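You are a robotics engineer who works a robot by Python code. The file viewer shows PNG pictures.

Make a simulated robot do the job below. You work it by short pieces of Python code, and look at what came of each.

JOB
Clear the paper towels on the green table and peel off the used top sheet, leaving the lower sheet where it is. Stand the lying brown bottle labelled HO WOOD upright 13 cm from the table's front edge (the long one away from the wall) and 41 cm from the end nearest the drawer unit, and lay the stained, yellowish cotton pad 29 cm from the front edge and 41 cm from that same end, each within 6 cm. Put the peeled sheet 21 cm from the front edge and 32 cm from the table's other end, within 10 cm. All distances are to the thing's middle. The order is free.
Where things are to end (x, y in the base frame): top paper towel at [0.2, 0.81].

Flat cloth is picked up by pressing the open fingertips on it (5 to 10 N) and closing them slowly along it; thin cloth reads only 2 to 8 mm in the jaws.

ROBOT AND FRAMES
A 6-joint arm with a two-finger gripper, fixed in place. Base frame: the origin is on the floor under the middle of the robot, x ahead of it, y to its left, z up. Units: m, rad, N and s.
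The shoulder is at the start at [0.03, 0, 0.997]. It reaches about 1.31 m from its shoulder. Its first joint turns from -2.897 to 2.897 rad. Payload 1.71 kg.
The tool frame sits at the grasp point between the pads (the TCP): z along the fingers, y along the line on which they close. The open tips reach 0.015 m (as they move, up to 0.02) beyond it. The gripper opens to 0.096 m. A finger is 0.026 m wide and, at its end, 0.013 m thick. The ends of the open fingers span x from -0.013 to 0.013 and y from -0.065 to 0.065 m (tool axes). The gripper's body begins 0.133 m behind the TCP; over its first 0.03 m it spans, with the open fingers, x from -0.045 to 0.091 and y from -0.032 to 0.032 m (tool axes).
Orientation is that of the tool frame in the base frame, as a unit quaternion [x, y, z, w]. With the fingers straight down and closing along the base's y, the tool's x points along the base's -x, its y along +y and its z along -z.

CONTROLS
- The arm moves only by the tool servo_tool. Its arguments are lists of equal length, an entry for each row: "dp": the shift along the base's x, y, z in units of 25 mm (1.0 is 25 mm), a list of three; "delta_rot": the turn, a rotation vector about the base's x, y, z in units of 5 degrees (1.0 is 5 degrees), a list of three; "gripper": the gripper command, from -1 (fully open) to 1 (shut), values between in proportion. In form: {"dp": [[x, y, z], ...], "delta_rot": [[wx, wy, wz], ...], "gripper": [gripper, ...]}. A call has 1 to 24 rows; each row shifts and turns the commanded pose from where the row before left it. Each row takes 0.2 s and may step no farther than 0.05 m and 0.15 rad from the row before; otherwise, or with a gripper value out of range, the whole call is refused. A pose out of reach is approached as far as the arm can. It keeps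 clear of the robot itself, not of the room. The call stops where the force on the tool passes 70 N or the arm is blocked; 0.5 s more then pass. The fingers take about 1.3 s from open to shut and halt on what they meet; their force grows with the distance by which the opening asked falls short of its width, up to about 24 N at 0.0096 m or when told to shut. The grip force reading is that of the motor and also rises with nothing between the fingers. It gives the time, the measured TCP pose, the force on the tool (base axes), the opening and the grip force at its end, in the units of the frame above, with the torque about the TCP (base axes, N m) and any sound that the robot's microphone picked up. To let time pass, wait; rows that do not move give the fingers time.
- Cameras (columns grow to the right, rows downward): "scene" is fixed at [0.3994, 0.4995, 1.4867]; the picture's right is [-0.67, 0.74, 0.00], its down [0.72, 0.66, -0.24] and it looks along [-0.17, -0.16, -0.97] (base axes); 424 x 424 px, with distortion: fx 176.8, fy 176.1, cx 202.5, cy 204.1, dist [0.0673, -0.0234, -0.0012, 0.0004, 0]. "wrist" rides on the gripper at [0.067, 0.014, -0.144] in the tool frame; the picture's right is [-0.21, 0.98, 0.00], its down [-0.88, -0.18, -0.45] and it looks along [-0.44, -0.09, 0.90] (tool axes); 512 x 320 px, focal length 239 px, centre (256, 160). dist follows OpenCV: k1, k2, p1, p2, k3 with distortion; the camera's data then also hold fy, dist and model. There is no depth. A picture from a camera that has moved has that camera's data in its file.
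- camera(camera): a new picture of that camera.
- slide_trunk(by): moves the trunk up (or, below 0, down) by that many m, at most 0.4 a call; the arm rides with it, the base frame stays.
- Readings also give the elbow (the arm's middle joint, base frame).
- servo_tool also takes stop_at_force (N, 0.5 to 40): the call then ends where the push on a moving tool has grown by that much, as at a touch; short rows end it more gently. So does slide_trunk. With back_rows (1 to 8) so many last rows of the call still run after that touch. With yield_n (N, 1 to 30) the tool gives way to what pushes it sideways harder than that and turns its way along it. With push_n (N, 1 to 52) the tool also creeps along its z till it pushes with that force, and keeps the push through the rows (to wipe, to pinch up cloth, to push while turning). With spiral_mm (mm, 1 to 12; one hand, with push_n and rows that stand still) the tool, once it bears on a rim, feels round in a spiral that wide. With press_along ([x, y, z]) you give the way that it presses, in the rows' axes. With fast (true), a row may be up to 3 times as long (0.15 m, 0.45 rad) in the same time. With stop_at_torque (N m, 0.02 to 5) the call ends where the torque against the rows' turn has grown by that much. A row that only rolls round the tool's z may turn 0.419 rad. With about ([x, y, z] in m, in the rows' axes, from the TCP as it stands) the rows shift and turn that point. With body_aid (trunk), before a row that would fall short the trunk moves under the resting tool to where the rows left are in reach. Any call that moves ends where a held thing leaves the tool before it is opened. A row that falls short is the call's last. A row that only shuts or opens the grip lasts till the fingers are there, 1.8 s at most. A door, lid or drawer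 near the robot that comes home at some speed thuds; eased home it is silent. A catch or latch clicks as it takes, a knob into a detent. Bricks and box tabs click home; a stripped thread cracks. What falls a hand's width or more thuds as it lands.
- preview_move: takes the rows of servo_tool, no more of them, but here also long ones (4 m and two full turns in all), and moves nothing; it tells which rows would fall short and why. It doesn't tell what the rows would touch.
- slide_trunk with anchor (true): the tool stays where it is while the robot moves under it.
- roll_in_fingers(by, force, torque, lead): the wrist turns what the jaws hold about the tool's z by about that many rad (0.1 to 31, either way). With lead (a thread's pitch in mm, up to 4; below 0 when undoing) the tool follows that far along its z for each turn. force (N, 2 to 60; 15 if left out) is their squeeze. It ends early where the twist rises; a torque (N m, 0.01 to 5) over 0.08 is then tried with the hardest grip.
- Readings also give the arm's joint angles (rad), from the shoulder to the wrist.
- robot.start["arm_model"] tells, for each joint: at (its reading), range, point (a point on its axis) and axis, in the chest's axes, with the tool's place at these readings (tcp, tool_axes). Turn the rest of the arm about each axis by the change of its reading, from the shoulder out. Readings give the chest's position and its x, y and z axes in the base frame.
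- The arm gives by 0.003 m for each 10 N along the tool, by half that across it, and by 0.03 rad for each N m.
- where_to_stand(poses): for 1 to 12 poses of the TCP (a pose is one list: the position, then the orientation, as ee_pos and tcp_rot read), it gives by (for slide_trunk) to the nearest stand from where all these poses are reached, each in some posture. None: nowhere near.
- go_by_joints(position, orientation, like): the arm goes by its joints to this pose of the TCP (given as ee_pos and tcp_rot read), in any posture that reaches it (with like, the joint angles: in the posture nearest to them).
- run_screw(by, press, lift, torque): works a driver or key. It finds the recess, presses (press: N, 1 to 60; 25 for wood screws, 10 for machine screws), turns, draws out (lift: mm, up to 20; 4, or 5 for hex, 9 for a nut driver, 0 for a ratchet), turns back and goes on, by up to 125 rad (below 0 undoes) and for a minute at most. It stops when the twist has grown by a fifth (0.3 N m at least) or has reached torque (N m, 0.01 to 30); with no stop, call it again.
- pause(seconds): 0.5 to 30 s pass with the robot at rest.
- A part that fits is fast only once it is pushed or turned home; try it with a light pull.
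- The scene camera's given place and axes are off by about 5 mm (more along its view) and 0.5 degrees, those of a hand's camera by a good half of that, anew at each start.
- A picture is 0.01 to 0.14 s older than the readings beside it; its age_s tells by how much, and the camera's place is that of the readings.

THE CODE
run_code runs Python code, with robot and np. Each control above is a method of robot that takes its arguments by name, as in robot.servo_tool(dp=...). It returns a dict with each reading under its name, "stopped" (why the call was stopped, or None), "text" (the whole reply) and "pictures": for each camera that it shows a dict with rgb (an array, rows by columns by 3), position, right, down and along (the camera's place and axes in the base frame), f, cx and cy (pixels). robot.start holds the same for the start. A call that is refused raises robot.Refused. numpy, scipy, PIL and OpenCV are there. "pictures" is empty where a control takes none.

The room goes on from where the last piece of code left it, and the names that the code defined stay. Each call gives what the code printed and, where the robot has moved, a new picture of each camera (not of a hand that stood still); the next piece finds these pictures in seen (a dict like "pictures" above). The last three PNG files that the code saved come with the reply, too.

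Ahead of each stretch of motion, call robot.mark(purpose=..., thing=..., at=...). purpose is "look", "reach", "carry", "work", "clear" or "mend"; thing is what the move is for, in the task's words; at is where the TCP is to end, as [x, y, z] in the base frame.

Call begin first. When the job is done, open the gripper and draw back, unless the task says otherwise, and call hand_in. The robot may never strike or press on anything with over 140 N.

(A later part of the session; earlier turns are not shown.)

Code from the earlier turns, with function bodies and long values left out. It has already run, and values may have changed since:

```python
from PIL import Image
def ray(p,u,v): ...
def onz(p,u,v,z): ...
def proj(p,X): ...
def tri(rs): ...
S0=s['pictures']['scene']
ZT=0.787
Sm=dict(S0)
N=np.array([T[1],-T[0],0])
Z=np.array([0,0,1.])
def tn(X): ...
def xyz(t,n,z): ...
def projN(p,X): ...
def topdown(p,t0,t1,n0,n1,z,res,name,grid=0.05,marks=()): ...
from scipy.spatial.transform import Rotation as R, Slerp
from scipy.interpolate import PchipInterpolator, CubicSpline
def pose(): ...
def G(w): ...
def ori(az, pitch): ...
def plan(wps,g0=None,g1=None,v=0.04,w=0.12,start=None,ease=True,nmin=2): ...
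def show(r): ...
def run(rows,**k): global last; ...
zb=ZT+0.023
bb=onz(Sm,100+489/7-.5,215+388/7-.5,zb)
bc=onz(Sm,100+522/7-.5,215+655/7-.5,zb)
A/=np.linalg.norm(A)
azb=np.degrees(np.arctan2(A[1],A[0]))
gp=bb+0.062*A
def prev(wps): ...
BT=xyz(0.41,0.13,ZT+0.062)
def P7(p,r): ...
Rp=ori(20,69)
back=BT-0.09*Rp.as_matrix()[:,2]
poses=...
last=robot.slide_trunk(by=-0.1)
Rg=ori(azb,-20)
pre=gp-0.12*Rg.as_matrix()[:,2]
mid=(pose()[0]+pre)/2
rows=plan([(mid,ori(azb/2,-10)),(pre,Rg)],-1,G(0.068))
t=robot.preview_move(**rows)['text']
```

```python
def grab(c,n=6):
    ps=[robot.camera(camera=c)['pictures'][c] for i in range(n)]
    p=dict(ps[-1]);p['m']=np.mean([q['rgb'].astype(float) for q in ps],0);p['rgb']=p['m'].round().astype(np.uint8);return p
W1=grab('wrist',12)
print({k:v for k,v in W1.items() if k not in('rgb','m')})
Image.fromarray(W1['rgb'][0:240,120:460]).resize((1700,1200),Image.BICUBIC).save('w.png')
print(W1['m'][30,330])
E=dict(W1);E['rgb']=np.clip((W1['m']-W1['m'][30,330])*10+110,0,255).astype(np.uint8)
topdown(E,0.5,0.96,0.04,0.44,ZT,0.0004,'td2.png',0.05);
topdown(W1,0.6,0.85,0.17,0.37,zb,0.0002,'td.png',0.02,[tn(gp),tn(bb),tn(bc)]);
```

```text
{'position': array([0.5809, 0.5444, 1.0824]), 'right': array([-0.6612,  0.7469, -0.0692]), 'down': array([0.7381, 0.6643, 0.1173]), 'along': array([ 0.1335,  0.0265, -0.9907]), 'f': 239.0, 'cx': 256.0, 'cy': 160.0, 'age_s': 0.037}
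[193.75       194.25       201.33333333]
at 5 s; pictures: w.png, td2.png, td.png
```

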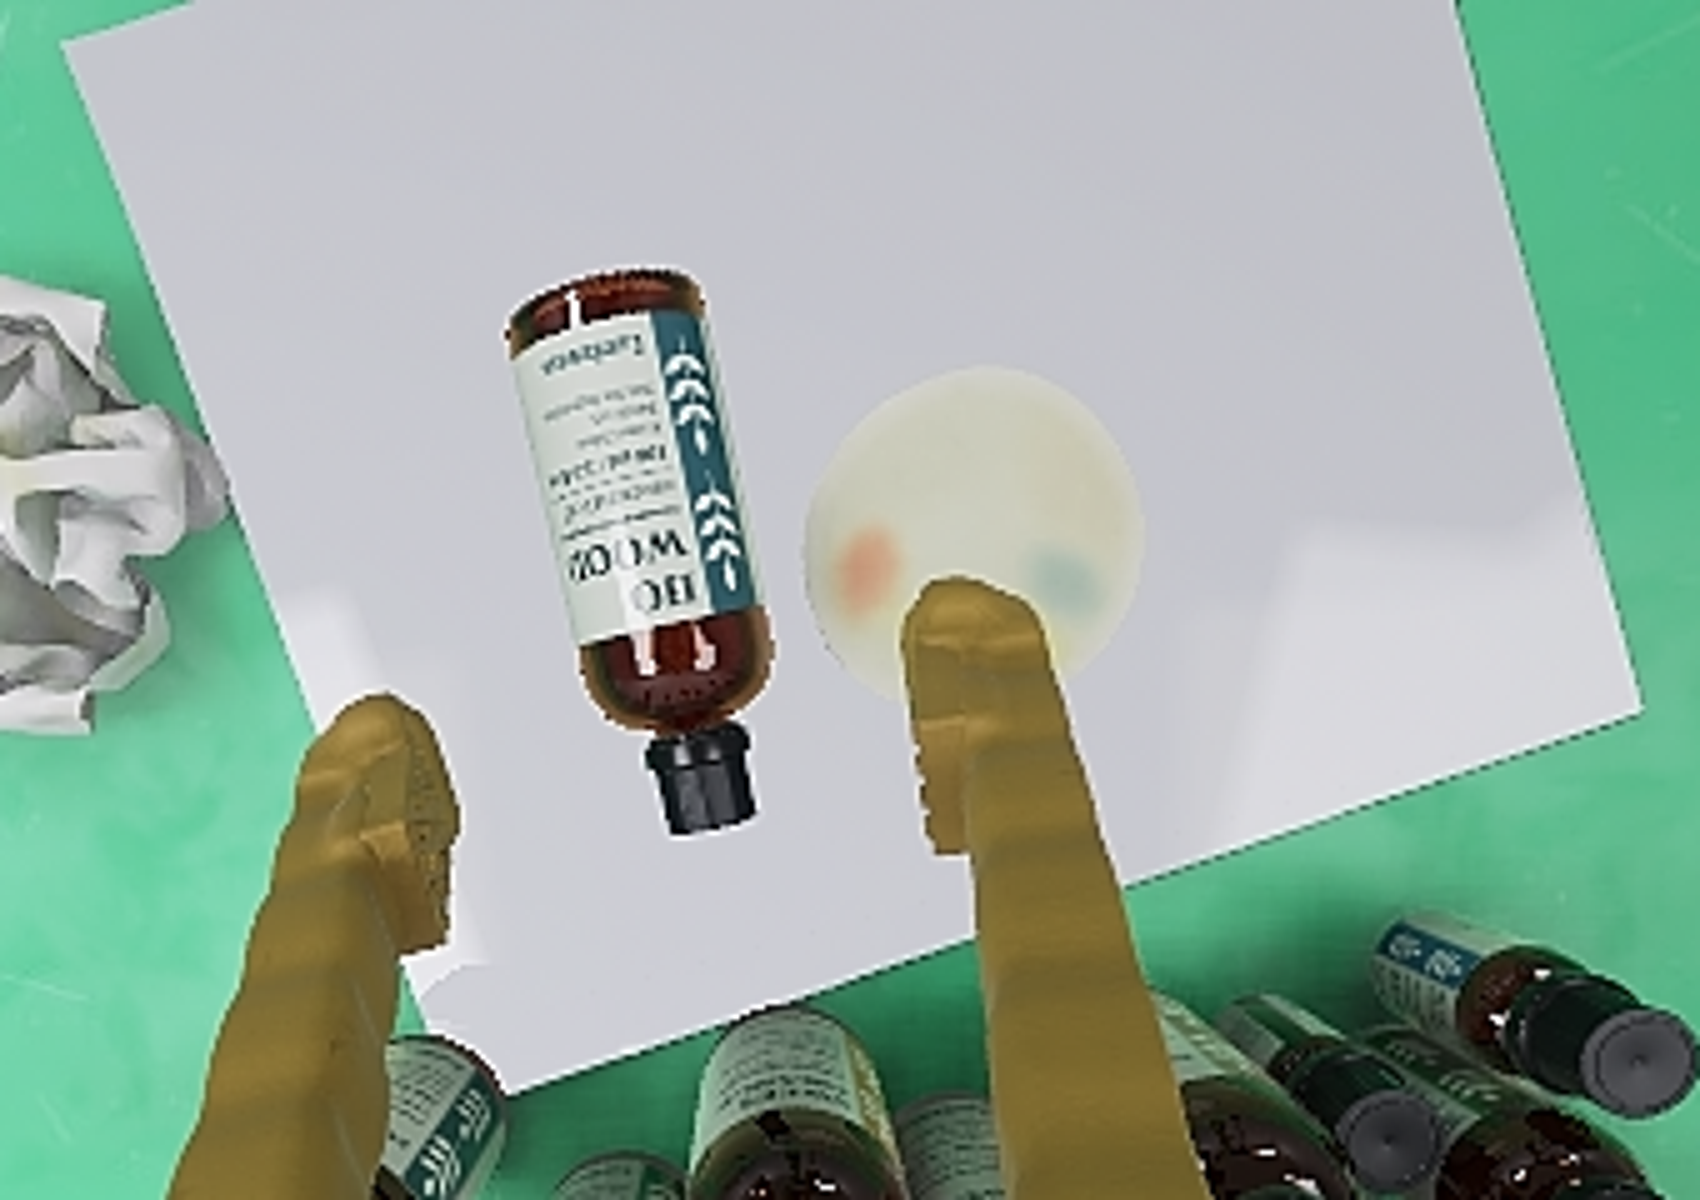

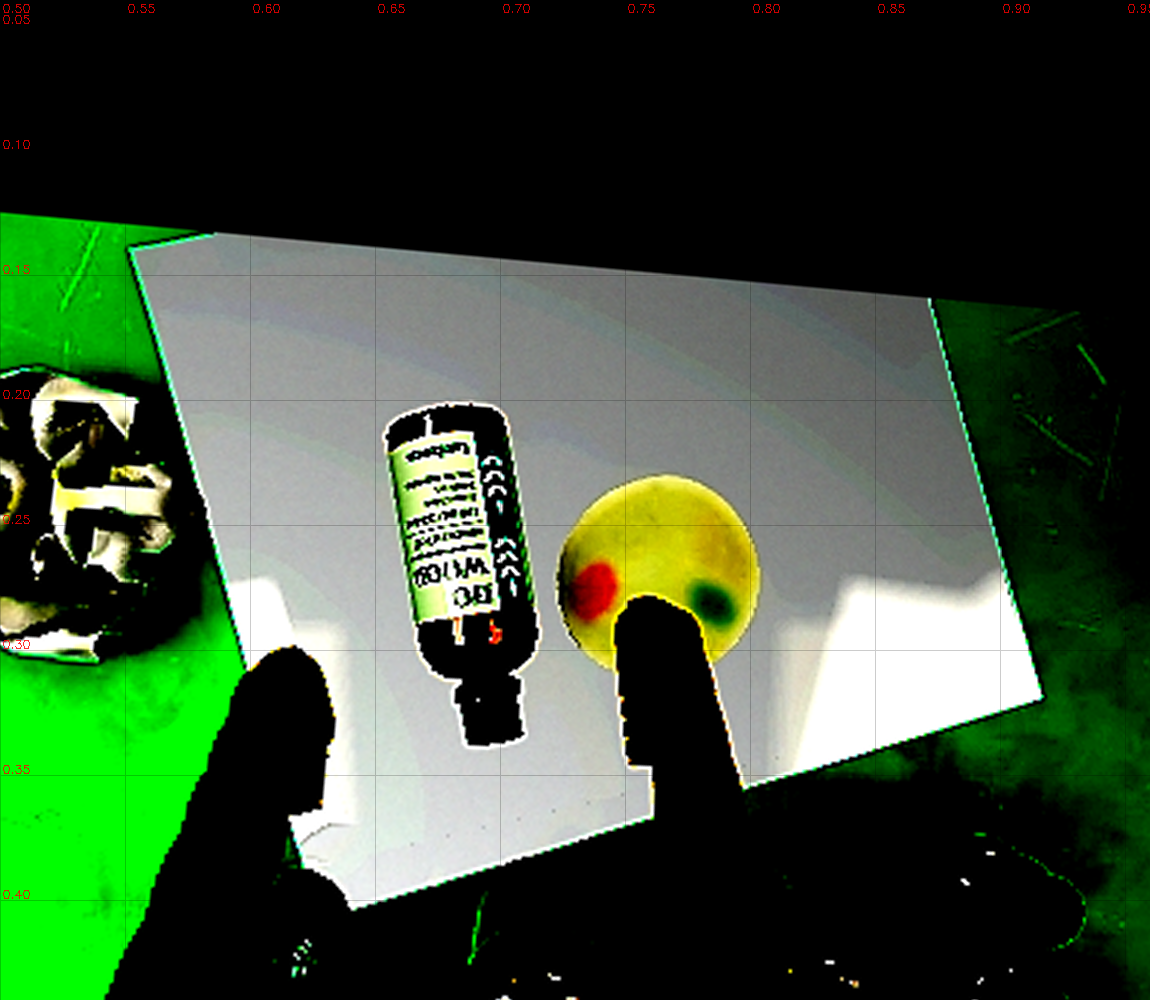

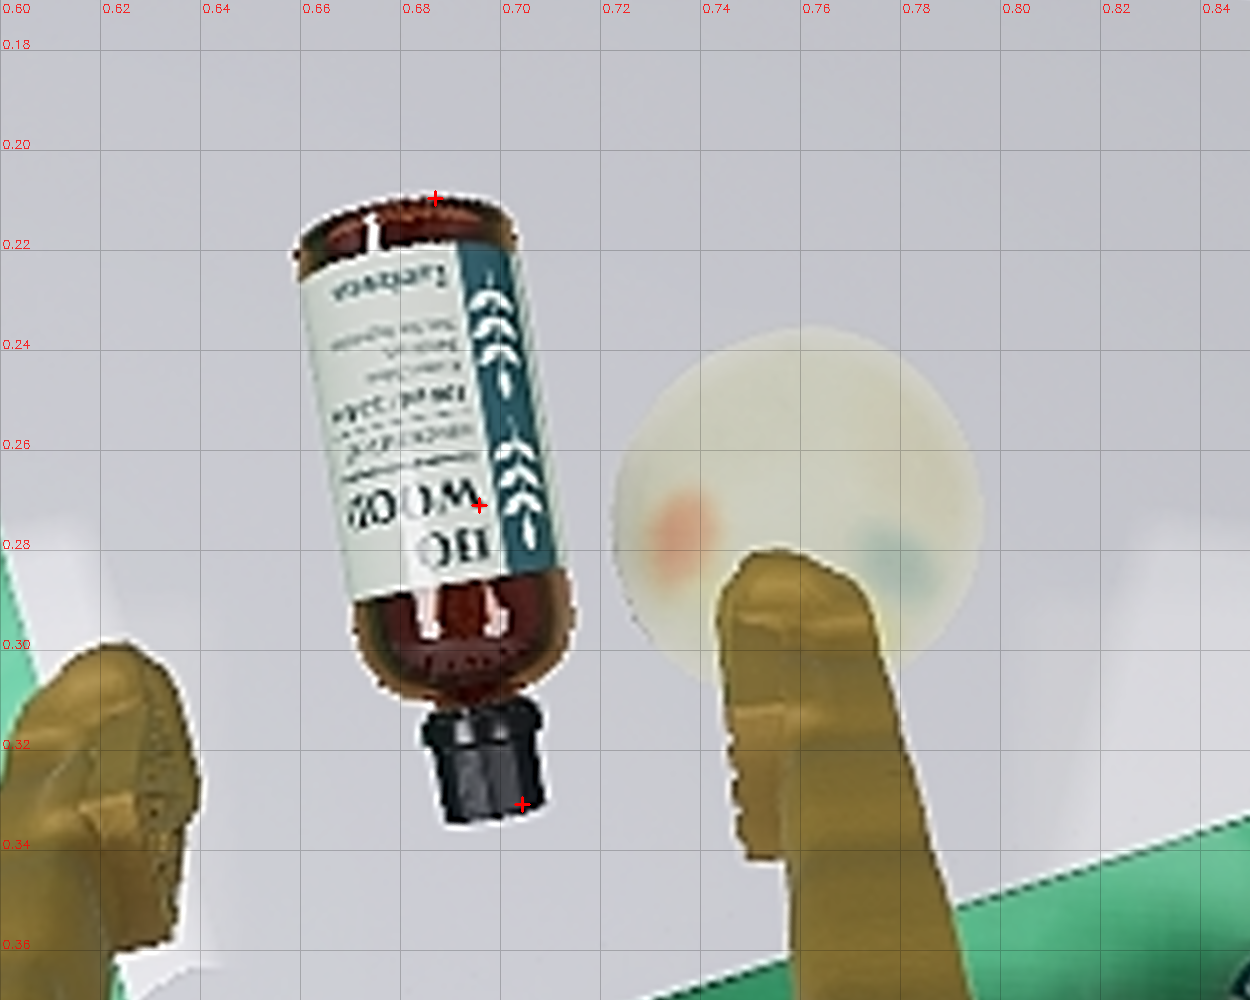

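```python
azb=53.6;A=np.array([np.cos(np.radians(azb)),np.sin(np.radians(azb)),0])
bb=xyz(0.6808,0.214,ZT+0.029);gp=bb+0.062*A
Rg=ori(azb,-20);zt=Rg.as_matrix()[:,2]
robot.mark(purpose='reach',thing='brown bottle labelled HO WOOD',at=gp.tolist())
run(plan([(gp-0.018*zt,Rg)],G(0.068),G(0.064),v=0.03))
W2=grab('wrist',4)
topdown(W2,0.6,0.85,0.17,0.37,zb,0.0002,'td.png',0.02,[tn(gp),tn(bb)]);
Image.fromarray(W2['rgb']).resize((1536,960),Image.BICUBIC).save('w.png')
```

```text
stopped None t 7.7 pos [0.5847 0.5181 0.8355] tn [0.6915 0.2801 0.8355] F [-0.3, 0.1, -0.1] M [-0.02, 0.0, 0.04] w 0.0636 gf 0.0 q [-0.787, 0.684, 0.0, 2.023, -0.072, 1.901, -0.161]
at 8 s; pictures: scene, wrist, td.png, w.png
```

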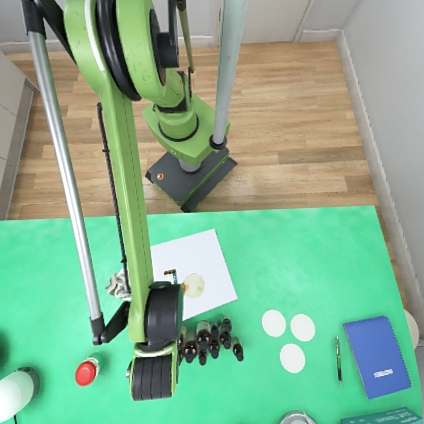

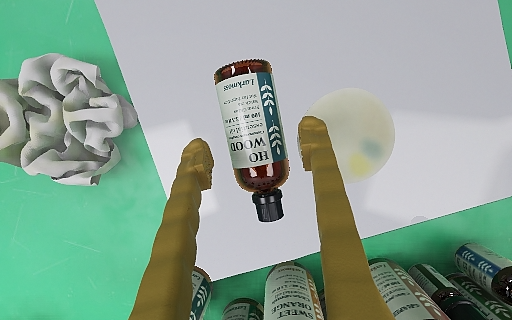

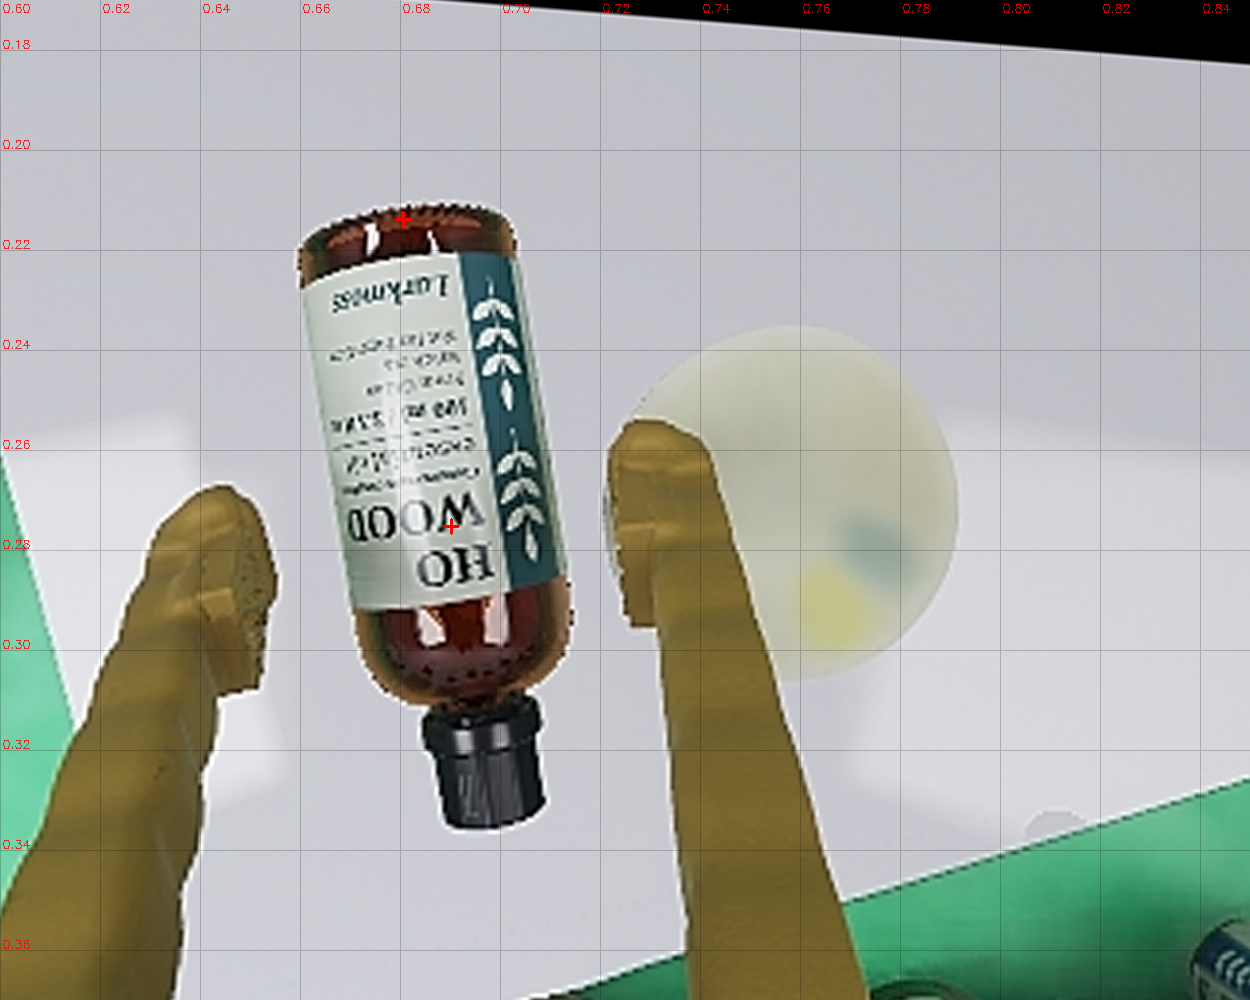

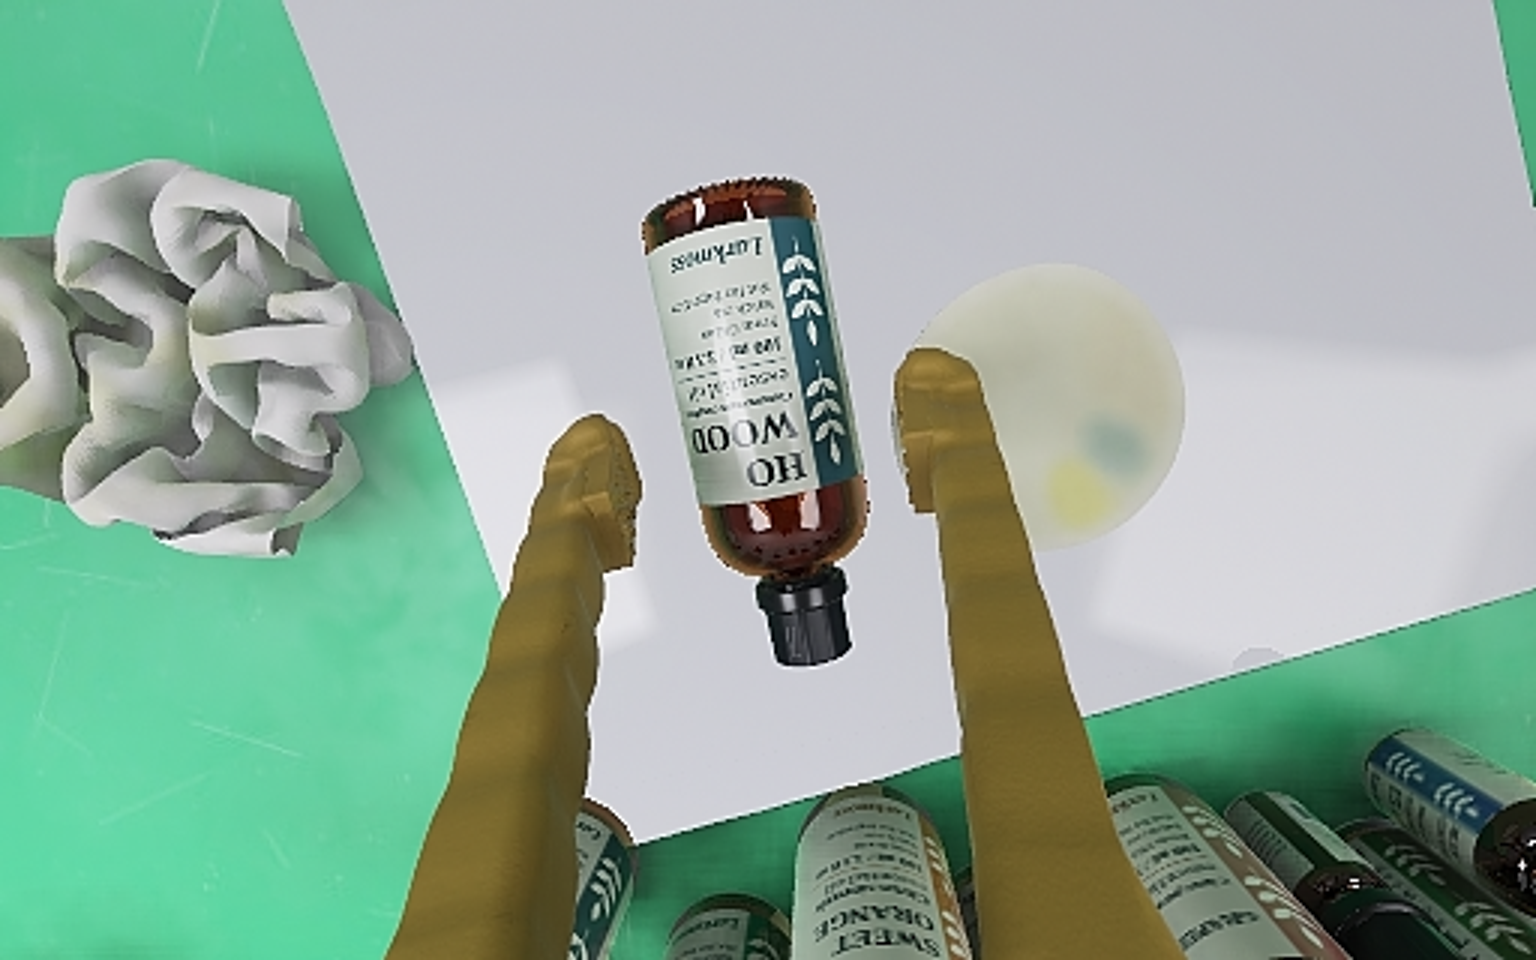

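```python
gp[2]=0.8135
run(plan([(gp,Rg)],G(0.064),v=0.008,ease=False),stop_at_force=4)
run(dict(dp=[[0,0,0]],delta_rot=[[0,0,0]],gripper=[1]))
Image.fromarray(grab('wrist',2)['rgb']).resize((1536,960),Image.BICUBIC).save('w.png')
```

```text
stopped None t 9.2 pos [0.5826 0.5122 0.8125] tn [0.6888 0.2745 0.8125] F [0.6, -0.4, 0.3] M [0.0, -0.04, 0.01] w 0.0636 gf 0.1 q [-0.782, 0.702, 0.0, 2.066, -0.063, 1.909, -0.166]
stopped None t 10.7 pos [0.5827 0.5126 0.8125] tn [0.689  0.2749 0.8125] F [0.7, -0.1, 0.7] M [-0.01, 0.0, 0.0] w 0.0443 gf 23.2 q [-0.78, 0.703, 0.0, 2.065, -0.061, 1.913, -0.168]
at 11 s; pictures: scene, wrist, w.png
```

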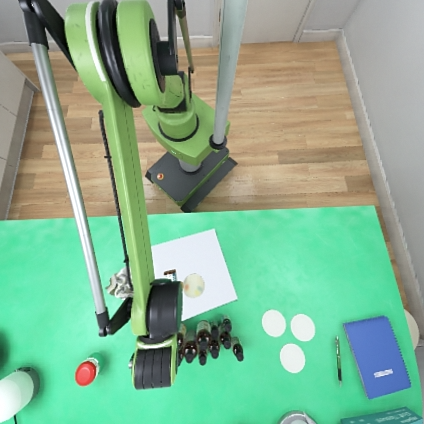

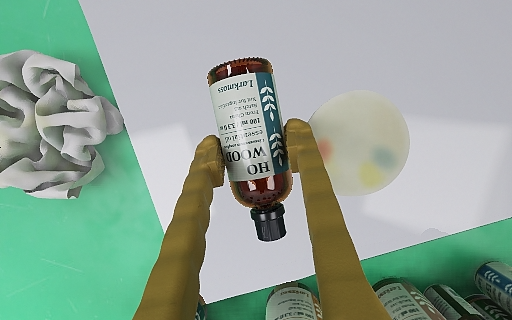

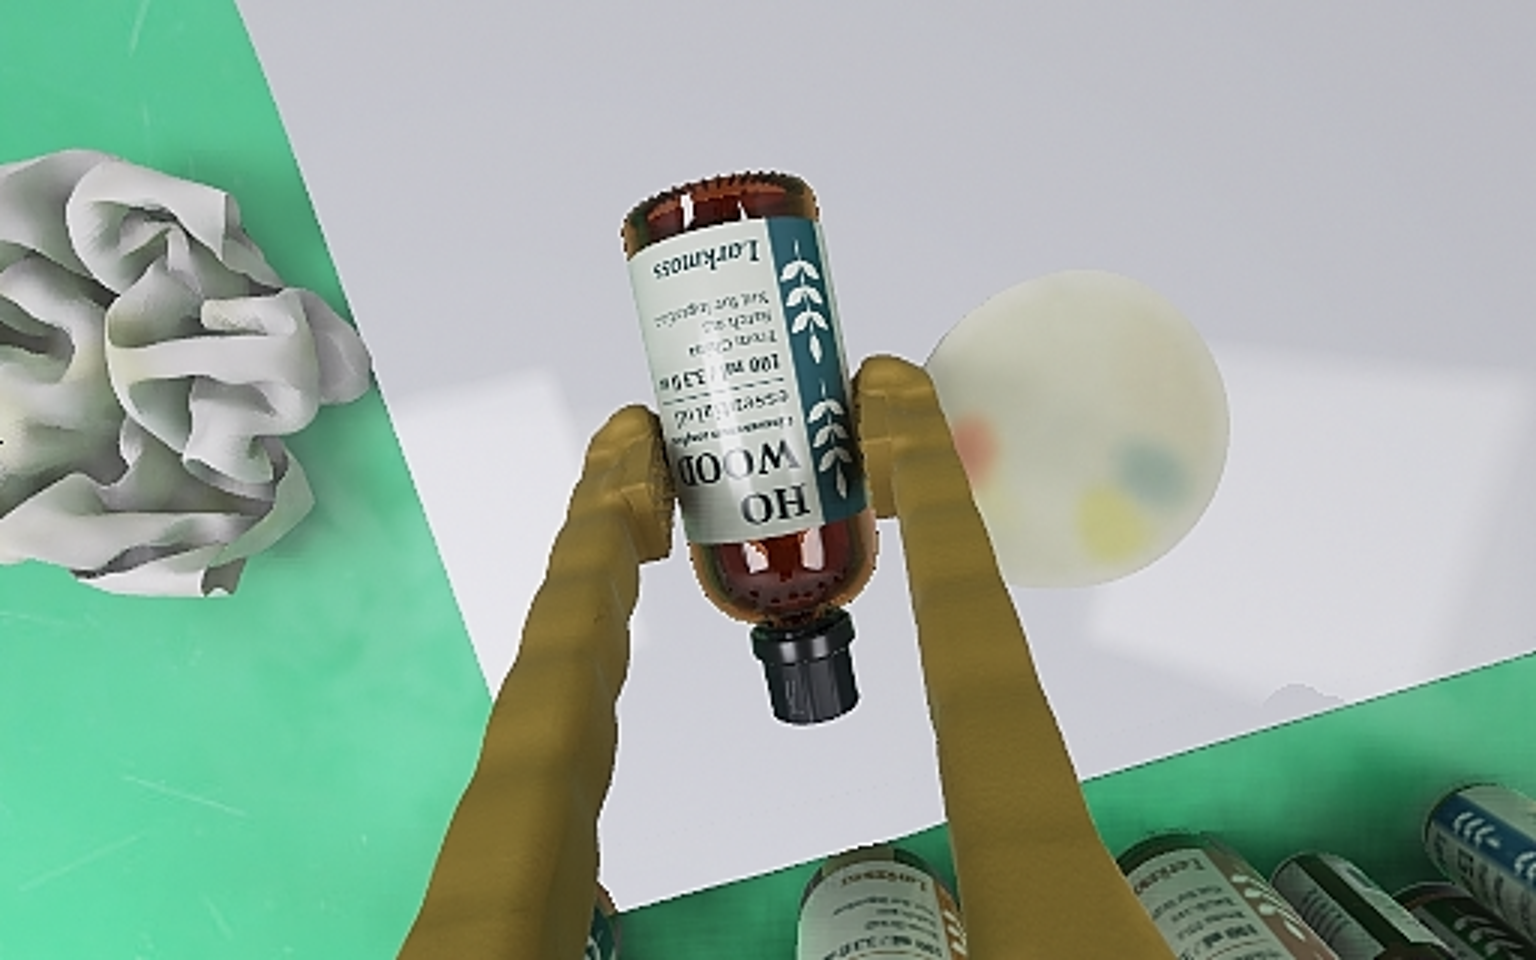

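```python
W3=grab('wrist',3)
p0,r0=pose()
ax=np.cross(A,Z)
def Rb(f,hd): return R.from_euler('z',hd-azb,degrees=True)*R.from_rotvec(ax*np.pi/2*f)*r0
Rp=Rb(1,23);print(Rp.as_matrix().round(3))
BT=xyz(0.41,0.13,ZT+0.059)
robot.mark(purpose='carry',thing='brown bottle labelled HO WOOD',at=BT.tolist())
wps=[(p0+[0,0,0.045]-0.004*N,Rb(0.0,azb)),(xyz(0.66,0.215,0.945),Rb(0.22,48)),(xyz(0.53,0.145,0.96),Rb(0.65,33)),(xyz(0.42,0.13,0.91),Rb(0.97,24)),(BT+[0,0,0.017],Rp)]
rows=plan(wps,1,v=0.035,w=0.11);print(len(rows['dp']))
t=robot.preview_move(**{k:v[:24] for k,v in rows.items()})['text'];print(t)
if 'every row' in t:
    run(rows)
    W4=grab('wrist',3)
    Image.fromarray(np.vstack([W3['rgb'],W4['rgb']])).resize((1024,1280),Image.BICUBIC).save('w.png')
```

```text
[[-0.318 -0.397  0.861]
 [-0.141  0.918  0.371]
 [-0.938 -0.003 -0.348]]
20
would fall short: row 7, 8, 9, 10, 11, 12, 13, 14, 15, 16, 17, 18 (row 7: the arm would meet the robot's body; short by 0.006 m and 0.035 rad; another posture of the arm reaches the last pose; with body_aid the robot looks for a place from which the rows are in reach)
at 11 s; pictures: scene, wrist
```

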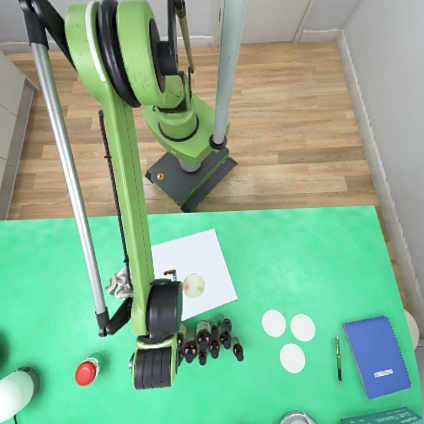

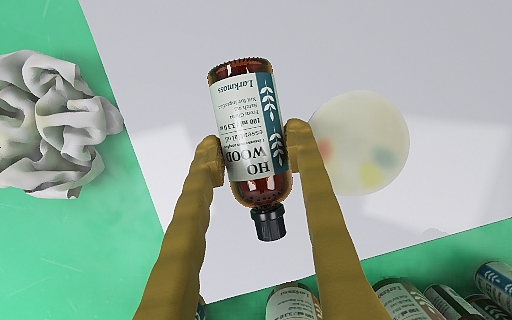

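```python
print(last['elbow'],last['chest position'])
def tryp(wps,**k):
    rows=plan(wps,1,**k)
    t=robot.preview_move(**{k:v[:24] for k,v in rows.items()})['text'];print(len(rows['dp']),t);return rows
def lst(rows):
    p,r=pose()
    for i,(a,b) in enumerate(zip(rows['dp'],rows['delta_rot'])):
        p=p+np.array(a)*.025;r=R.from_rotvec(np.radians(5)*np.array(b))*r
        wr=p-0.252*r.as_matrix()[:,2]
        print(i+1,tn(p).round(3),r.as_matrix()[:,2].round(2),'wrist',wr.round(3),np.hypot(wr[0]-.03,wr[1]).round(3))
lst(rows)
for z1,z2 in [(0.91,0.93),(0.89,0.91)]:
    tryp([(p0+[0,0,0.04]-0.004*N,Rb(0.0,azb)),(xyz(0.66,0.215,z1),Rb(0.22,48)),(xyz(0.55,0.12,z2),Rb(0.65,33)),(xyz(0.43,0.125,0.90),Rb(0.97,24)),(BT+[0,0,0.017],Rp)],v=0.035,w=0.11)
```

```text
[0.2605, 0.2273, 1.2791] [0.0135, 0.0012, 0.8959]
1 [0.689 0.274 0.824] [-0.21 -0.28 -0.94] wrist [0.635 0.582 1.061] 0.84
2 [0.689 0.272 0.847] [-0.21 -0.28 -0.94] wrist [0.634 0.581 1.083] 0.838
3 [0.687 0.265 0.878] [-0.18 -0.22 -0.96] wrist [0.621 0.561 1.12 ] 0.815
4 [0.68  0.248 0.911] [-0.12 -0.14 -0.98] wrist [0.599 0.523 1.158] 0.773
5 [0.67  0.227 0.936] [-0.06 -0.06 -1.  ] wrist [0.577 0.481 1.187] 0.729
6 [0.656 0.212 0.946] [ 0.01  0.01 -1.  ] wrist [0.558 0.442 1.198] 0.689
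7 [0.641 0.199 0.95 ] [ 0.09  0.08 -0.99] wrist [0.541 0.406 1.2  ] 0.653
8 [0.623 0.187 0.953] [ 0.16  0.13 -0.98] wrist [0.526 0.37  1.2  ] 0.619
9 [0.604 0.177 0.956] [ 0.24  0.19 -0.95] wrist [0.512 0.335 1.196] 0.587
10 [0.583 0.167 0.958] [ 0.32  0.24 -0.92] wrist [0.5   0.301 1.189] 0.558
11 [0.562 0.158 0.959] [ 0.4   0.28 -0.87] wrist [0.488 0.269 1.179] 0.531
12 [0.542 0.149 0.96 ] [ 0.47  0.32 -0.82] wrist [0.478 0.239 1.167] 0.508
13 [0.521 0.142 0.96 ] [ 0.55  0.35 -0.76] wrist [0.468 0.212 1.151] 0.487
14 [0.497 0.137 0.955] [ 0.62  0.37 -0.69] wrist [0.463 0.187 1.129] 0.471
15 [0.471 0.133 0.946] [ 0.69  0.38 -0.61] wrist [0.461 0.163 1.101] 0.461
16 [0.446 0.131 0.934] [ 0.76  0.38 -0.53] wrist [0.461 0.143 1.068] 0.454
17 [0.427 0.13  0.919] [ 0.81  0.38 -0.44] wrist [0.46  0.129 1.031] 0.449
18 [0.416 0.13  0.9  ] [ 0.85  0.38 -0.38] wrist [0.459 0.122 0.995] 0.446
19 [0.412 0.13  0.876] [ 0.86  0.37 -0.36] wrist [0.459 0.119 0.966] 0.446
20 [0.41  0.13  0.863] [ 0.86  0.37 -0.35] wrist [0.459 0.119 0.951] 0.445
19 would fall short: row 7, 8, 9, 10, 11, 12, 13 (row 7: the arm would meet the robot's body; short by 0.004 m and 0.017 rad; another posture of the arm reaches the last pose; with body_aid the robot looks for a place from which the rows are in reach)
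19 every row is in reach
at 11 s; pictures: scene, wrist
```

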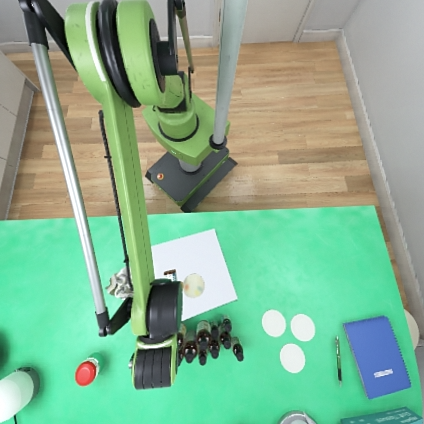

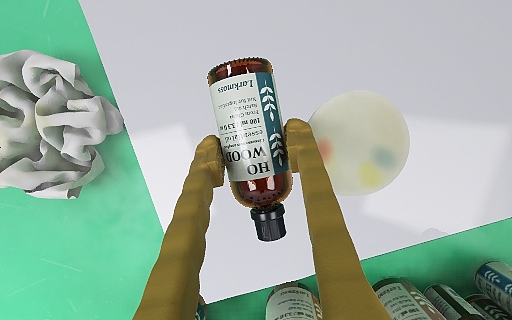

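```python
rows=plan([(p0+[0,0,0.04]-0.004*N,Rb(0.0,azb)),(xyz(0.66,0.21,0.887),Rb(0.22,48)),(xyz(0.55,0.12,0.905),Rb(0.65,33)),(xyz(0.43,0.125,0.895),Rb(0.97,24)),(BT+[0,0,0.015],Rp)],1,v=0.035,w=0.11)
t=robot.preview_move(**rows)['text'];print(t)
if 'every row' in t:
    robot.mark(purpose='carry',thing='brown bottle labelled HO WOOD',at=BT.tolist())
    run(rows)
    W4=grab('wrist',3)
    Image.fromarray(np.vstack([W3['rgb'],W4['rgb']])).resize((1024,1280),Image.BICUBIC).save('w.png')
    print(pose()[1].as_matrix().round(3),(pose()[1]*Rp.inv()).as_rotvec())
```

```text
every row is in reach
stopped None t 15.4 pos [0.6756 0.212  0.8609] tn [0.4102 0.1292 0.8609] F [0.9, 0.1, -1.6] M [0.01, 0.01, 0.0] w 0.0443 gf 23.2 q [-0.283, 0.283, 0.0, 2.714, 0.323, 0.361, -0.349]
[[-0.321 -0.393  0.862]
 [-0.138  0.92   0.368]
 [-0.937 -0.001 -0.35 ]] [ 0.00138147  0.00286253 -0.00434719]
at 15 s; pictures: scene, wrist, w.png
```

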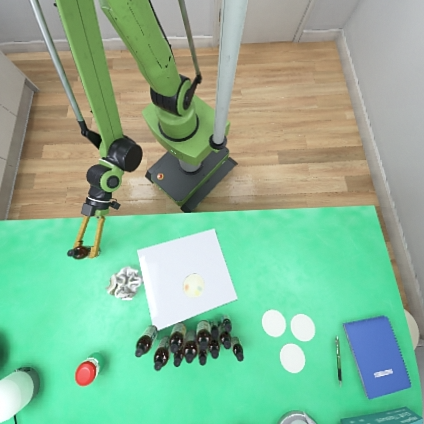

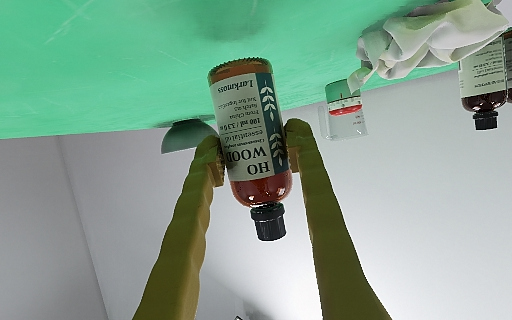

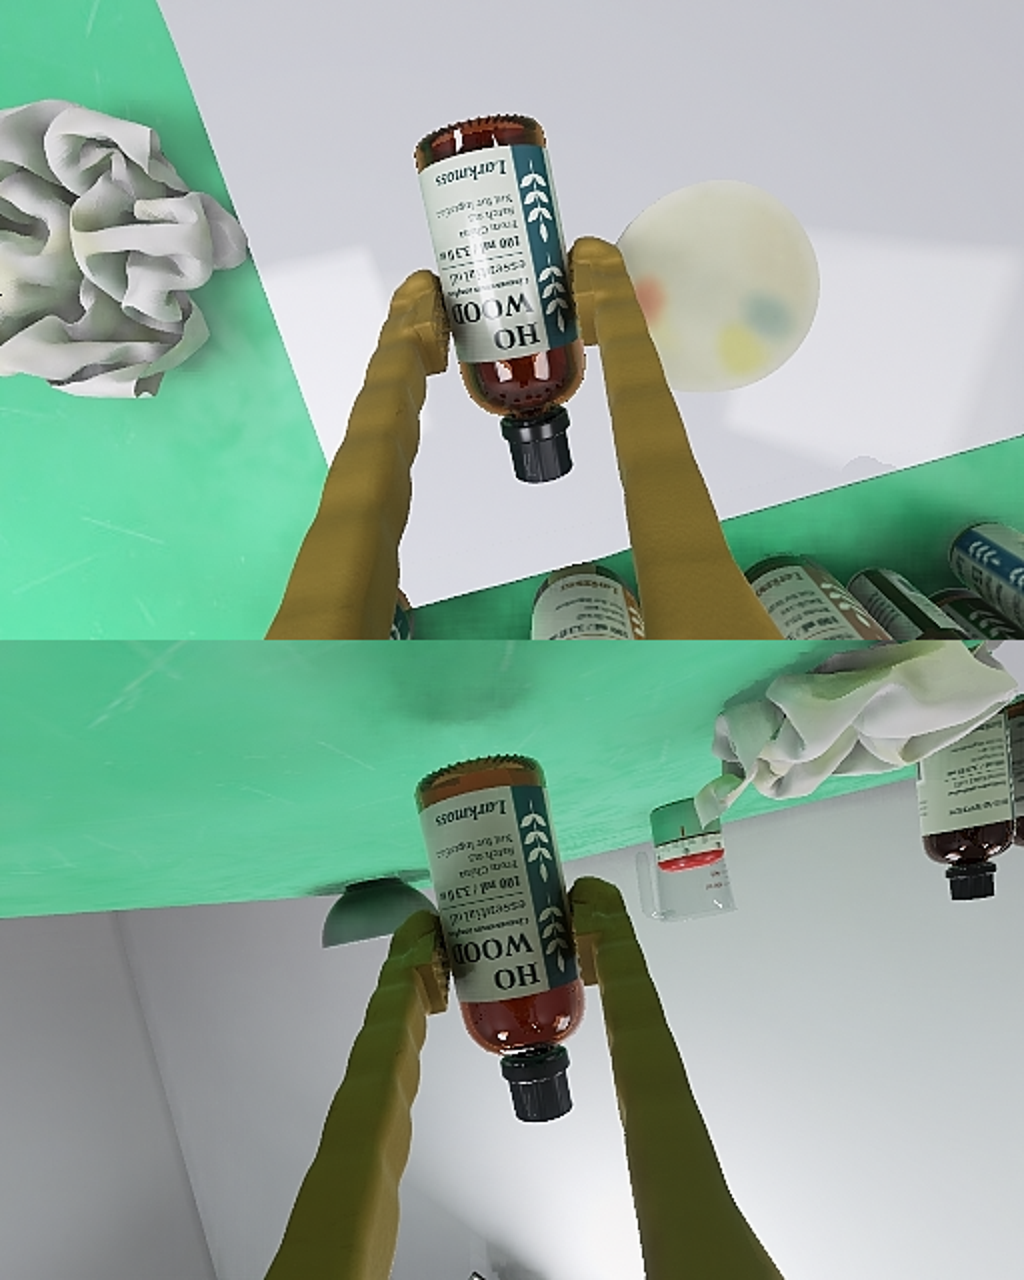

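```python
p,r=pose()
rows=dict(dp=[[0,0,-0.2]]*2+[[0,0,-0.1]]*9,delta_rot=[[0,0,0]]*11,gripper=[1]*11)
print(robot.preview_move(**rows)['text'])
run(rows,stop_at_force=3)
print(last['text'])
```

```text
every row is in reach
stopped stopped in row 9: the force on the tool changed by as much as was asked; the commanded pose now lies on the row's line, as far along as the tool got t 17.8 pos [0.6737 0.2126 0.8387] tn [0.4119 0.1282 0.8387] F [1.0, -0.9, 1.6] M [0.03, -0.02, -0.03] w 0.0443 gf 22.9 q [-0.283, 0.349, 0.0, 2.791, 0.321, 0.36, -0.347]
clock: 17.8
ee_pos: [0.6737, 0.2126, 0.8387]
tcp_rot: [-0.165, 0.804, 0.115, 0.559]
contact_force: [1.0, -0.9, 1.6]
ft_torque: [0.03, -0.02, -0.03]
grip_width: 0.0443
grasp_force: 22.9
joint angles: [-0.283, 0.349, 0.0, 2.791, 0.321, 0.36, -0.347]
elbow: [0.1933, 0.0476, 1.3645]
joints allow a turn about the tool's z of: [3.316, -2.618]
trunk travel left (down, up): [-0.064, 0.326]
chest position: [0.0134, 0.0011, 0.8959]
chest axes: [[0.9999, 0.0001, -0.0156], [-0.0001, 1.0, 0.0], [0.0156, 0.0, 0.9999]]
stopped in row 9: the force on the tool changed by as much as was asked; the commanded pose now lies on the row's line, as far along as the tool got
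at 18 s; pictures: scene, wrist
```

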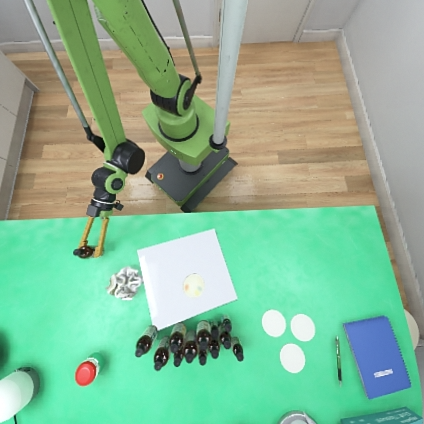

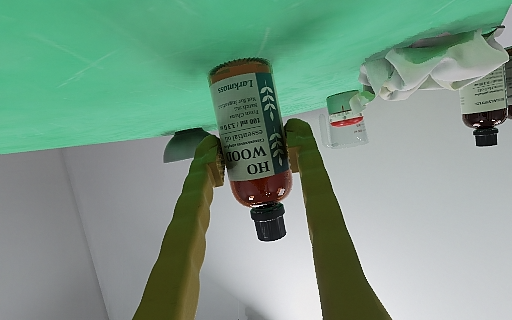

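```python
ZT=0.780
p,r=pose();zt=r.as_matrix()[:,2]
w1=p-0.06*zt+[0,0,0.012]
w2=xyz(0.52,0.075,0.885);w3=xyz(0.68,0.16,0.865)
wps=[(w1,r),(w2,ori(33,56)),(w3,ori(50,38))]
rows=plan(wps,G(0.075),-1,v=0.035,w=0.11)
t=robot.preview_move(**rows)['text'];print(t);lst(rows)
if 'every row' in t:
    robot.mark(purpose='clear',thing='brown bottle labelled HO WOOD',at=w1.tolist())
    run(dict(dp=[[0,0,0]],delta_rot=[[0,0,0]],gripper=[G(0.075)]))
```

```text
every row is in reach
1 [0.413 0.116 0.846] [ 0.86  0.37 -0.35] wrist [0.447 0.112 0.934] 0.432
2 [0.419 0.096 0.859] [ 0.86  0.37 -0.35] wrist [0.429 0.102 0.947] 0.411
3 [0.434 0.074 0.872] [ 0.86  0.37 -0.36] wrist [0.404 0.097 0.962] 0.386
4 [0.463 0.067 0.879] [ 0.8   0.41 -0.44] wrist [0.392 0.102 0.989] 0.376
5 [0.499 0.07  0.884] [ 0.74  0.44 -0.51] wrist [0.385 0.123 1.013] 0.375
6 [0.53  0.078 0.885] [ 0.68  0.46 -0.58] wrist [0.384 0.146 1.03 ] 0.383
7 [0.56  0.088 0.884] [ 0.63  0.47 -0.62] wrist [0.383 0.171 1.041] 0.392
8 [0.59  0.1   0.882] [ 0.57  0.48 -0.67] wrist [0.385 0.199 1.051] 0.407
9 [0.621 0.116 0.879] [ 0.51  0.48 -0.71] wrist [0.389 0.231 1.058] 0.427
10 [0.651 0.136 0.873] [ 0.46  0.48 -0.75] wrist [0.396 0.267 1.062] 0.453
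11 [0.67  0.151 0.868] [ 0.42  0.47 -0.78] wrist [0.403 0.293 1.064] 0.475
12 [0.68  0.16  0.865] [ 0.4   0.47 -0.79] wrist [0.408 0.306 1.064] 0.486
stopped None t 18.8 pos [0.6747 0.2127 0.8378] tn [0.4113 0.129  0.8378] F [-0.4, -0.5, 0.4] M [-0.01, 0.03, -0.03] w 0.0743 gf 0.0 q [-0.281, 0.349, 0.0, 2.789, 0.325, 0.361, -0.353]
at 19 s; pictures: scene, wrist
```

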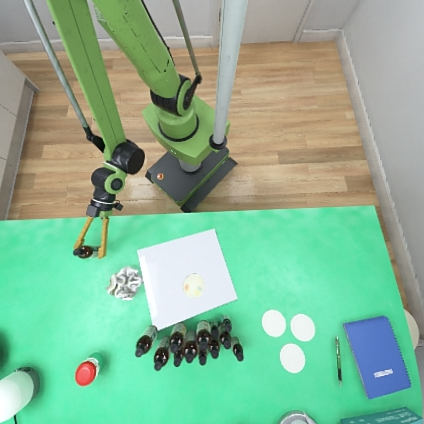

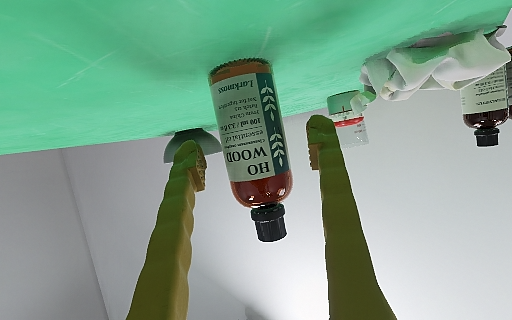

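```python
w3=xyz(0.72,0.19,0.85)
wps=[(w1,r),(w2,ori(33,58)),(w3,ori(52,38))]
rows=plan(wps,G(0.075),-1,v=0.035,w=0.11)
t=robot.preview_move(**rows)['text'];print(t)
if 'every row' in t:
    robot.mark(purpose='reach',thing='stained cotton pad',at=xyz(0.764,0.27,ZT+0.017).tolist())
    run(rows)
    W5=grab('wrist',10);S5=grab('scene',6)
    u,v=proj(W5,xyz(0.764,0.27,ZT+0.004)).astype(int);print(u,v)
    Image.fromarray(W5['rgb']).resize((1536,960),Image.BICUBIC).save('w.png')
    c=W5['m'][max(0,v-50):v+50,u-75:u+75]
    c=np.clip((c-np.median(c))*4+128,0,255).astype(np.uint8)
    Image.fromarray(c).resize((c.shape[1]*10,c.shape[0]*10),Image.BICUBIC).save('wz.png')
```

```text
would fall short: row 13, 14 (row 13: the arm would meet the robot's body; short by 0.025 m and 0.052 rad; the last pose is in reach with the trunk moved by 0.05 m; with body_aid the robot looks for a place from which the rows are in reach)
at 19 s; pictures: scene, wrist
```

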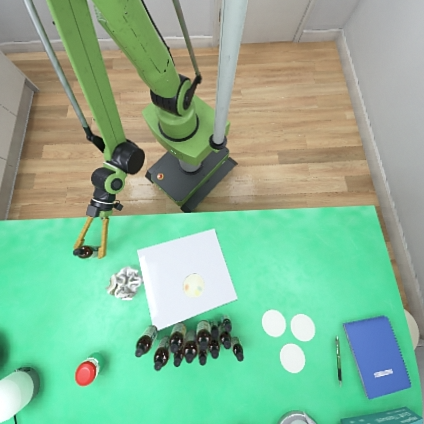

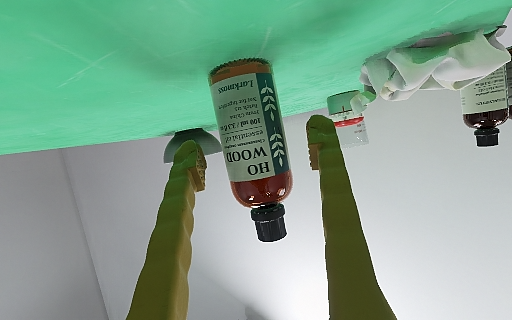

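```python
import re
def pv(wps):
    p,r=pose();dp=[];dr=[]
    for a,b in wps:
        dp.append(((a-p)/0.025).tolist());dr.append(((b*r.inv()).as_rotvec()/np.radians(5)).tolist());p,r=a,b
    return robot.preview_move(dp=dp,delta_rot=dr,gripper=[0]*len(dp))['text']
base=[(w1,r),(w2,ori(33,56)),(xyz(0.66,0.2,0.85),ori(45,20)),(xyz(0.70,0.26,0.81),ori(45,0))]
print(pv(base))
for t_,n_ in [(0.764,0.27),(0.85,0.12),(0.85,0.2),(0.85,0.3),(1.0,0.25),(1.17,0.21),(1.27,0.21)]:
    for z in [0.797,0.85,0.92,1.0,1.1]:
        print(t_,n_,z,pv(base+[(xyz(t_,n_,0.80),ori(55,0)),(xyz(t_,n_,z),ori(55,0))])[:230])
print(tri([ray(S0,220,128),(ray(S0,218,141)[0]+[0,0,.1],ray(S0,218,141)[1])]))
Image.fromarray(grab('scene',3)['rgb'][0:270,20:290]).resize((1350,1350),Image.BICUBIC).save('sc.png')
```

```text
m which the rows are in r
0.764 0.27 1.0 would fall short: row 3, 4, 5, 6 (row 3: the arm would meet the robot's body; short by 0.027 m and 0.087 rad; another posture of the arm reaches the last pose; with body_aid the robot looks for a place from which the rows are in r
0.764 0.27 1.1 would fall short: row 3, 4, 5, 6 (row 3: the arm would meet the robot's body; short by 0.027 m and 0.087 rad; another posture of the arm reaches the last pose; with body_aid the robot looks for a place from which the rows are in r
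0.85 0.12 0.797 would fall short: row 3, 4, 5, 6 (row 3: the arm would meet the robot's body; short by 0.027 m and 0.087 rad; another posture of the arm reaches the last pose; with body_aid the robot looks for a place from which the rows are in r
0.85 0.12 0.85 would fall short: row 3, 4, 5, 6 (row 3: the arm would meet the robot's body; short by 0.027 m and 0.087 rad; the last pose is in reach with the trunk moved by 0.05 m; with body_aid the robot looks for a place from which the rows 
0.85 0.12 0.92 would fall short: row 3, 4, 5, 6 (row 3: the arm would meet the robot's body; short by 0.027 m and 0.087 rad; the last pose is in reach with the trunk moved by 0.1 m; with body_aid the robot looks for a place from which the rows a
0.85 0.12 1.0 would fall short: row 3, 4, 5, 6 (row 3: the arm would meet the robot's body; short by 0.027 m and 0.087 rad; the last pose is in reach with the trunk moved by 0.2 m; with body_aid the robot looks for a place from which the rows a
0.85 0.12 1.1 would fall short: row 3, 4, 5, 6 (row 3: the arm would meet the robot's body; short by 0.027 m and 0.087 rad; the last pose is in reach with the trunk moved by 0.3 m; with body_aid the robot looks for a place from which the rows a
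0.85 0.2 0.797 would fall short: row 3, 4, 5, 6 (row 3: the arm would meet the robot's body; short by 0.027 m and 0.087 rad; another posture of the arm reaches the last pose; with body_aid the robot looks for a place from which the rows are in r
0.85 0.2 0.85 would fall short: row 3, 4, 5, 6 (row 3: the arm would meet the robot's body; short by 0.027 m and 0.087 rad; another posture of the arm reaches the last pose; with body_aid the robot looks for a place from which the rows are in r
0.85 0.2 0.92 would fall short: row 3, 4, 5, 6 (row 3: the arm would meet the robot's body; short by 0.027 m and 0.087 rad; another posture of the arm reaches the last pose; with body_aid the robot looks for a place from which the rows are in r
0.85 0.2 1.0 would fall short: row 3, 4, 5, 6 (row 3: the arm would meet the robot's body; short by 0.027 m and 0.087 rad; the last pose is in reach with the trunk moved by 0.05 m; with body_aid the robot looks for a place from which the rows 
0.85 0.2 1.1 would fall short: row 3, 4, 5, 6 (row 3: the arm would meet the robot's body; short by 0.027 m and 0.087 rad; the last pose is in reach with the trunk moved by 0.15 m; with body_aid the robot looks for a place from which the rows 
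0.85 0.3 0.797 would fall short: row 3, 4, 5, 6 (row 3: the arm would meet the robot's body; short by 0.027 m and 0.087 rad; another posture of the arm reaches the last pose; with body_aid the robot looks for a place from which the rows are in r
0.85 0.3 0.85 would fall short: row 3, 4, 5, 6 (row 3: the arm would meet the robot's body; short by 0.027 m and 0.087 rad; another posture of the arm reaches the last pose; with body_aid the robot looks for a place from which the rows are in r
0.85 0.3 0.92 would fall short: row 3, 4, 5, 6 (row 3: the arm would meet the robot's body; short by 0.027 m and 0.087 rad; another posture of the arm reaches the last pose; with body_aid the robot looks for a place from which the rows are in r
0.85 0.3 1.0 would fall short: row 3, 4, 5, 6 (row 3: the arm would meet the robot's body; short by 0.027 m and 0.087 rad; another posture of the arm reaches the last pose; with body_aid the robot looks for a place from which the rows are in r
0.85 0.3 1.1 would fall short: row 3, 4, 5, 6 (row 3: the arm would meet the robot's body; short by 0.027 m and 0.087 rad; another posture of the arm reaches the last pose; with body_aid the robot looks for a place from which the rows are in r
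1.0 0.25 0.797 would fall short: row 3, 4, 5, 6 (row 3: the arm would meet the robot's body; short by 0.027 m and 0.087 rad; another posture of the arm reaches the last pose; with body_aid the robot looks for a place from which the rows are in r
1.0 0.25 0.85 would fall short: row 3, 4, 5, 6 (row 3: the arm would meet the robot's body; short by 0.027 m and 0.087 rad; another posture of the arm reaches the last pose; with body_aid the robot looks for a place from which the rows are in r
1.0 0.25 0.92 would fall short: row 3, 4, 5, 6 (row 3: the arm would meet the robot's body; short by 0.027 m and 0.087 rad; another posture of the arm reaches the last pose; with body_aid the robot looks for a place from which the rows are in r
1.0 0.25 1.0 would fall short: row 3, 4, 5, 6 (row 3: the arm would meet the robot's body; short by 0.027 m and 0.087 rad; another posture of the arm reaches the last pose; with body_aid the robot looks for a place from which the rows are in r
1.0 0.25 1.1 would fall short: row 3, 4, 5, 6 (row 3: the arm would meet the robot's body; short by 0.027 m and 0.087 rad; another posture of the arm reaches the last pose; with body_aid the robot looks for a place from which the rows are in r
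1.17 0.21 0.797 would fall short: row 3, 4, 5, 6 (row 3: the arm would meet the robot's body; short by 0.027 m and 0.087 rad; another posture of the arm reaches the last pose; with body_aid the robot looks for a place from which the rows are in r
1.17 0.21 0.85 would fall short: row 3, 4, 5, 6 (row 3: the arm would meet the robot's body; short by 0.027 m and 0.087 rad; another posture of the arm reaches the last pose; with body_aid the robot looks for a place from which the rows are in r
1.17 0.21 0.92 would fall short: row 3, 4, 5, 6 (row 3: the arm would meet the robot's body; short by 0.027 m and 0.087 rad; another posture of the arm reaches the last pose; with body_aid the robot looks for a place from which the rows are in r
1.17 0.21 1.0 would fall short: row 3, 4, 5, 6 (row 3: the arm would meet the robot's body; short by 0.027 m and 0.087 rad; another posture of the arm reaches the last pose; with body_aid the robot looks for a place from which the rows are in r
1.17 0.21 1.1 would fall short: row 3, 4, 5, 6 (row 3: the arm would meet the robot's body; short by 0.027 m and 0.087 rad; another posture of the arm reaches the last pose; with body_aid the robot looks for a place from which the rows are in r
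1.27 0.21 0.797 would fall short: row 3, 4, 5, 6 (row 3: the arm would meet the robot's body; short by 0.027 m and 0.087 rad; another posture of the arm reaches the last pose; with body_aid the robot looks for a place from which the rows are in r
1.27 0.21 0.85 would fall short: row 3, 4, 5, 6 (row 3: the arm would meet the robot's body; short by 0.027 m and 0.087 rad; another posture of the arm reaches the last pose; with body_aid the robot looks for a place from which the rows are in r
1.27 0.21 0.92 would fall short: row 3, 4, 5, 6 (row 3: the arm would meet the robot's body; short by 0.027 m and 0.087 rad; another posture of the arm reaches the last pose; with body_aid the robot looks for a place from which the rows are in r
1.27 0.21 1.0 would fall short: row 3, 4, 5, 6 (row 3: the arm would meet the robot's body; short by 0.027 m and 0.087 rad; another posture of the arm reaches the last pose; with body_aid the robot looks for a place from which the rows are in r
1.27 0.21 1.1 would fall short: row 3, 4, 5, 6 (row 3: the arm would meet the robot's body; short by 0.027 m and 0.087 rad; another posture of the arm reaches the last pose; with body_aid the robot looks for a place from which the rows are in r
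(array([-0.04349915,  0.20155343,  0.77982541]), [np.float64(0.00017913418076248084), np.float64(0.00017913418076246387)])
at 19 s; pictures: scene, wrist, sc.png
```

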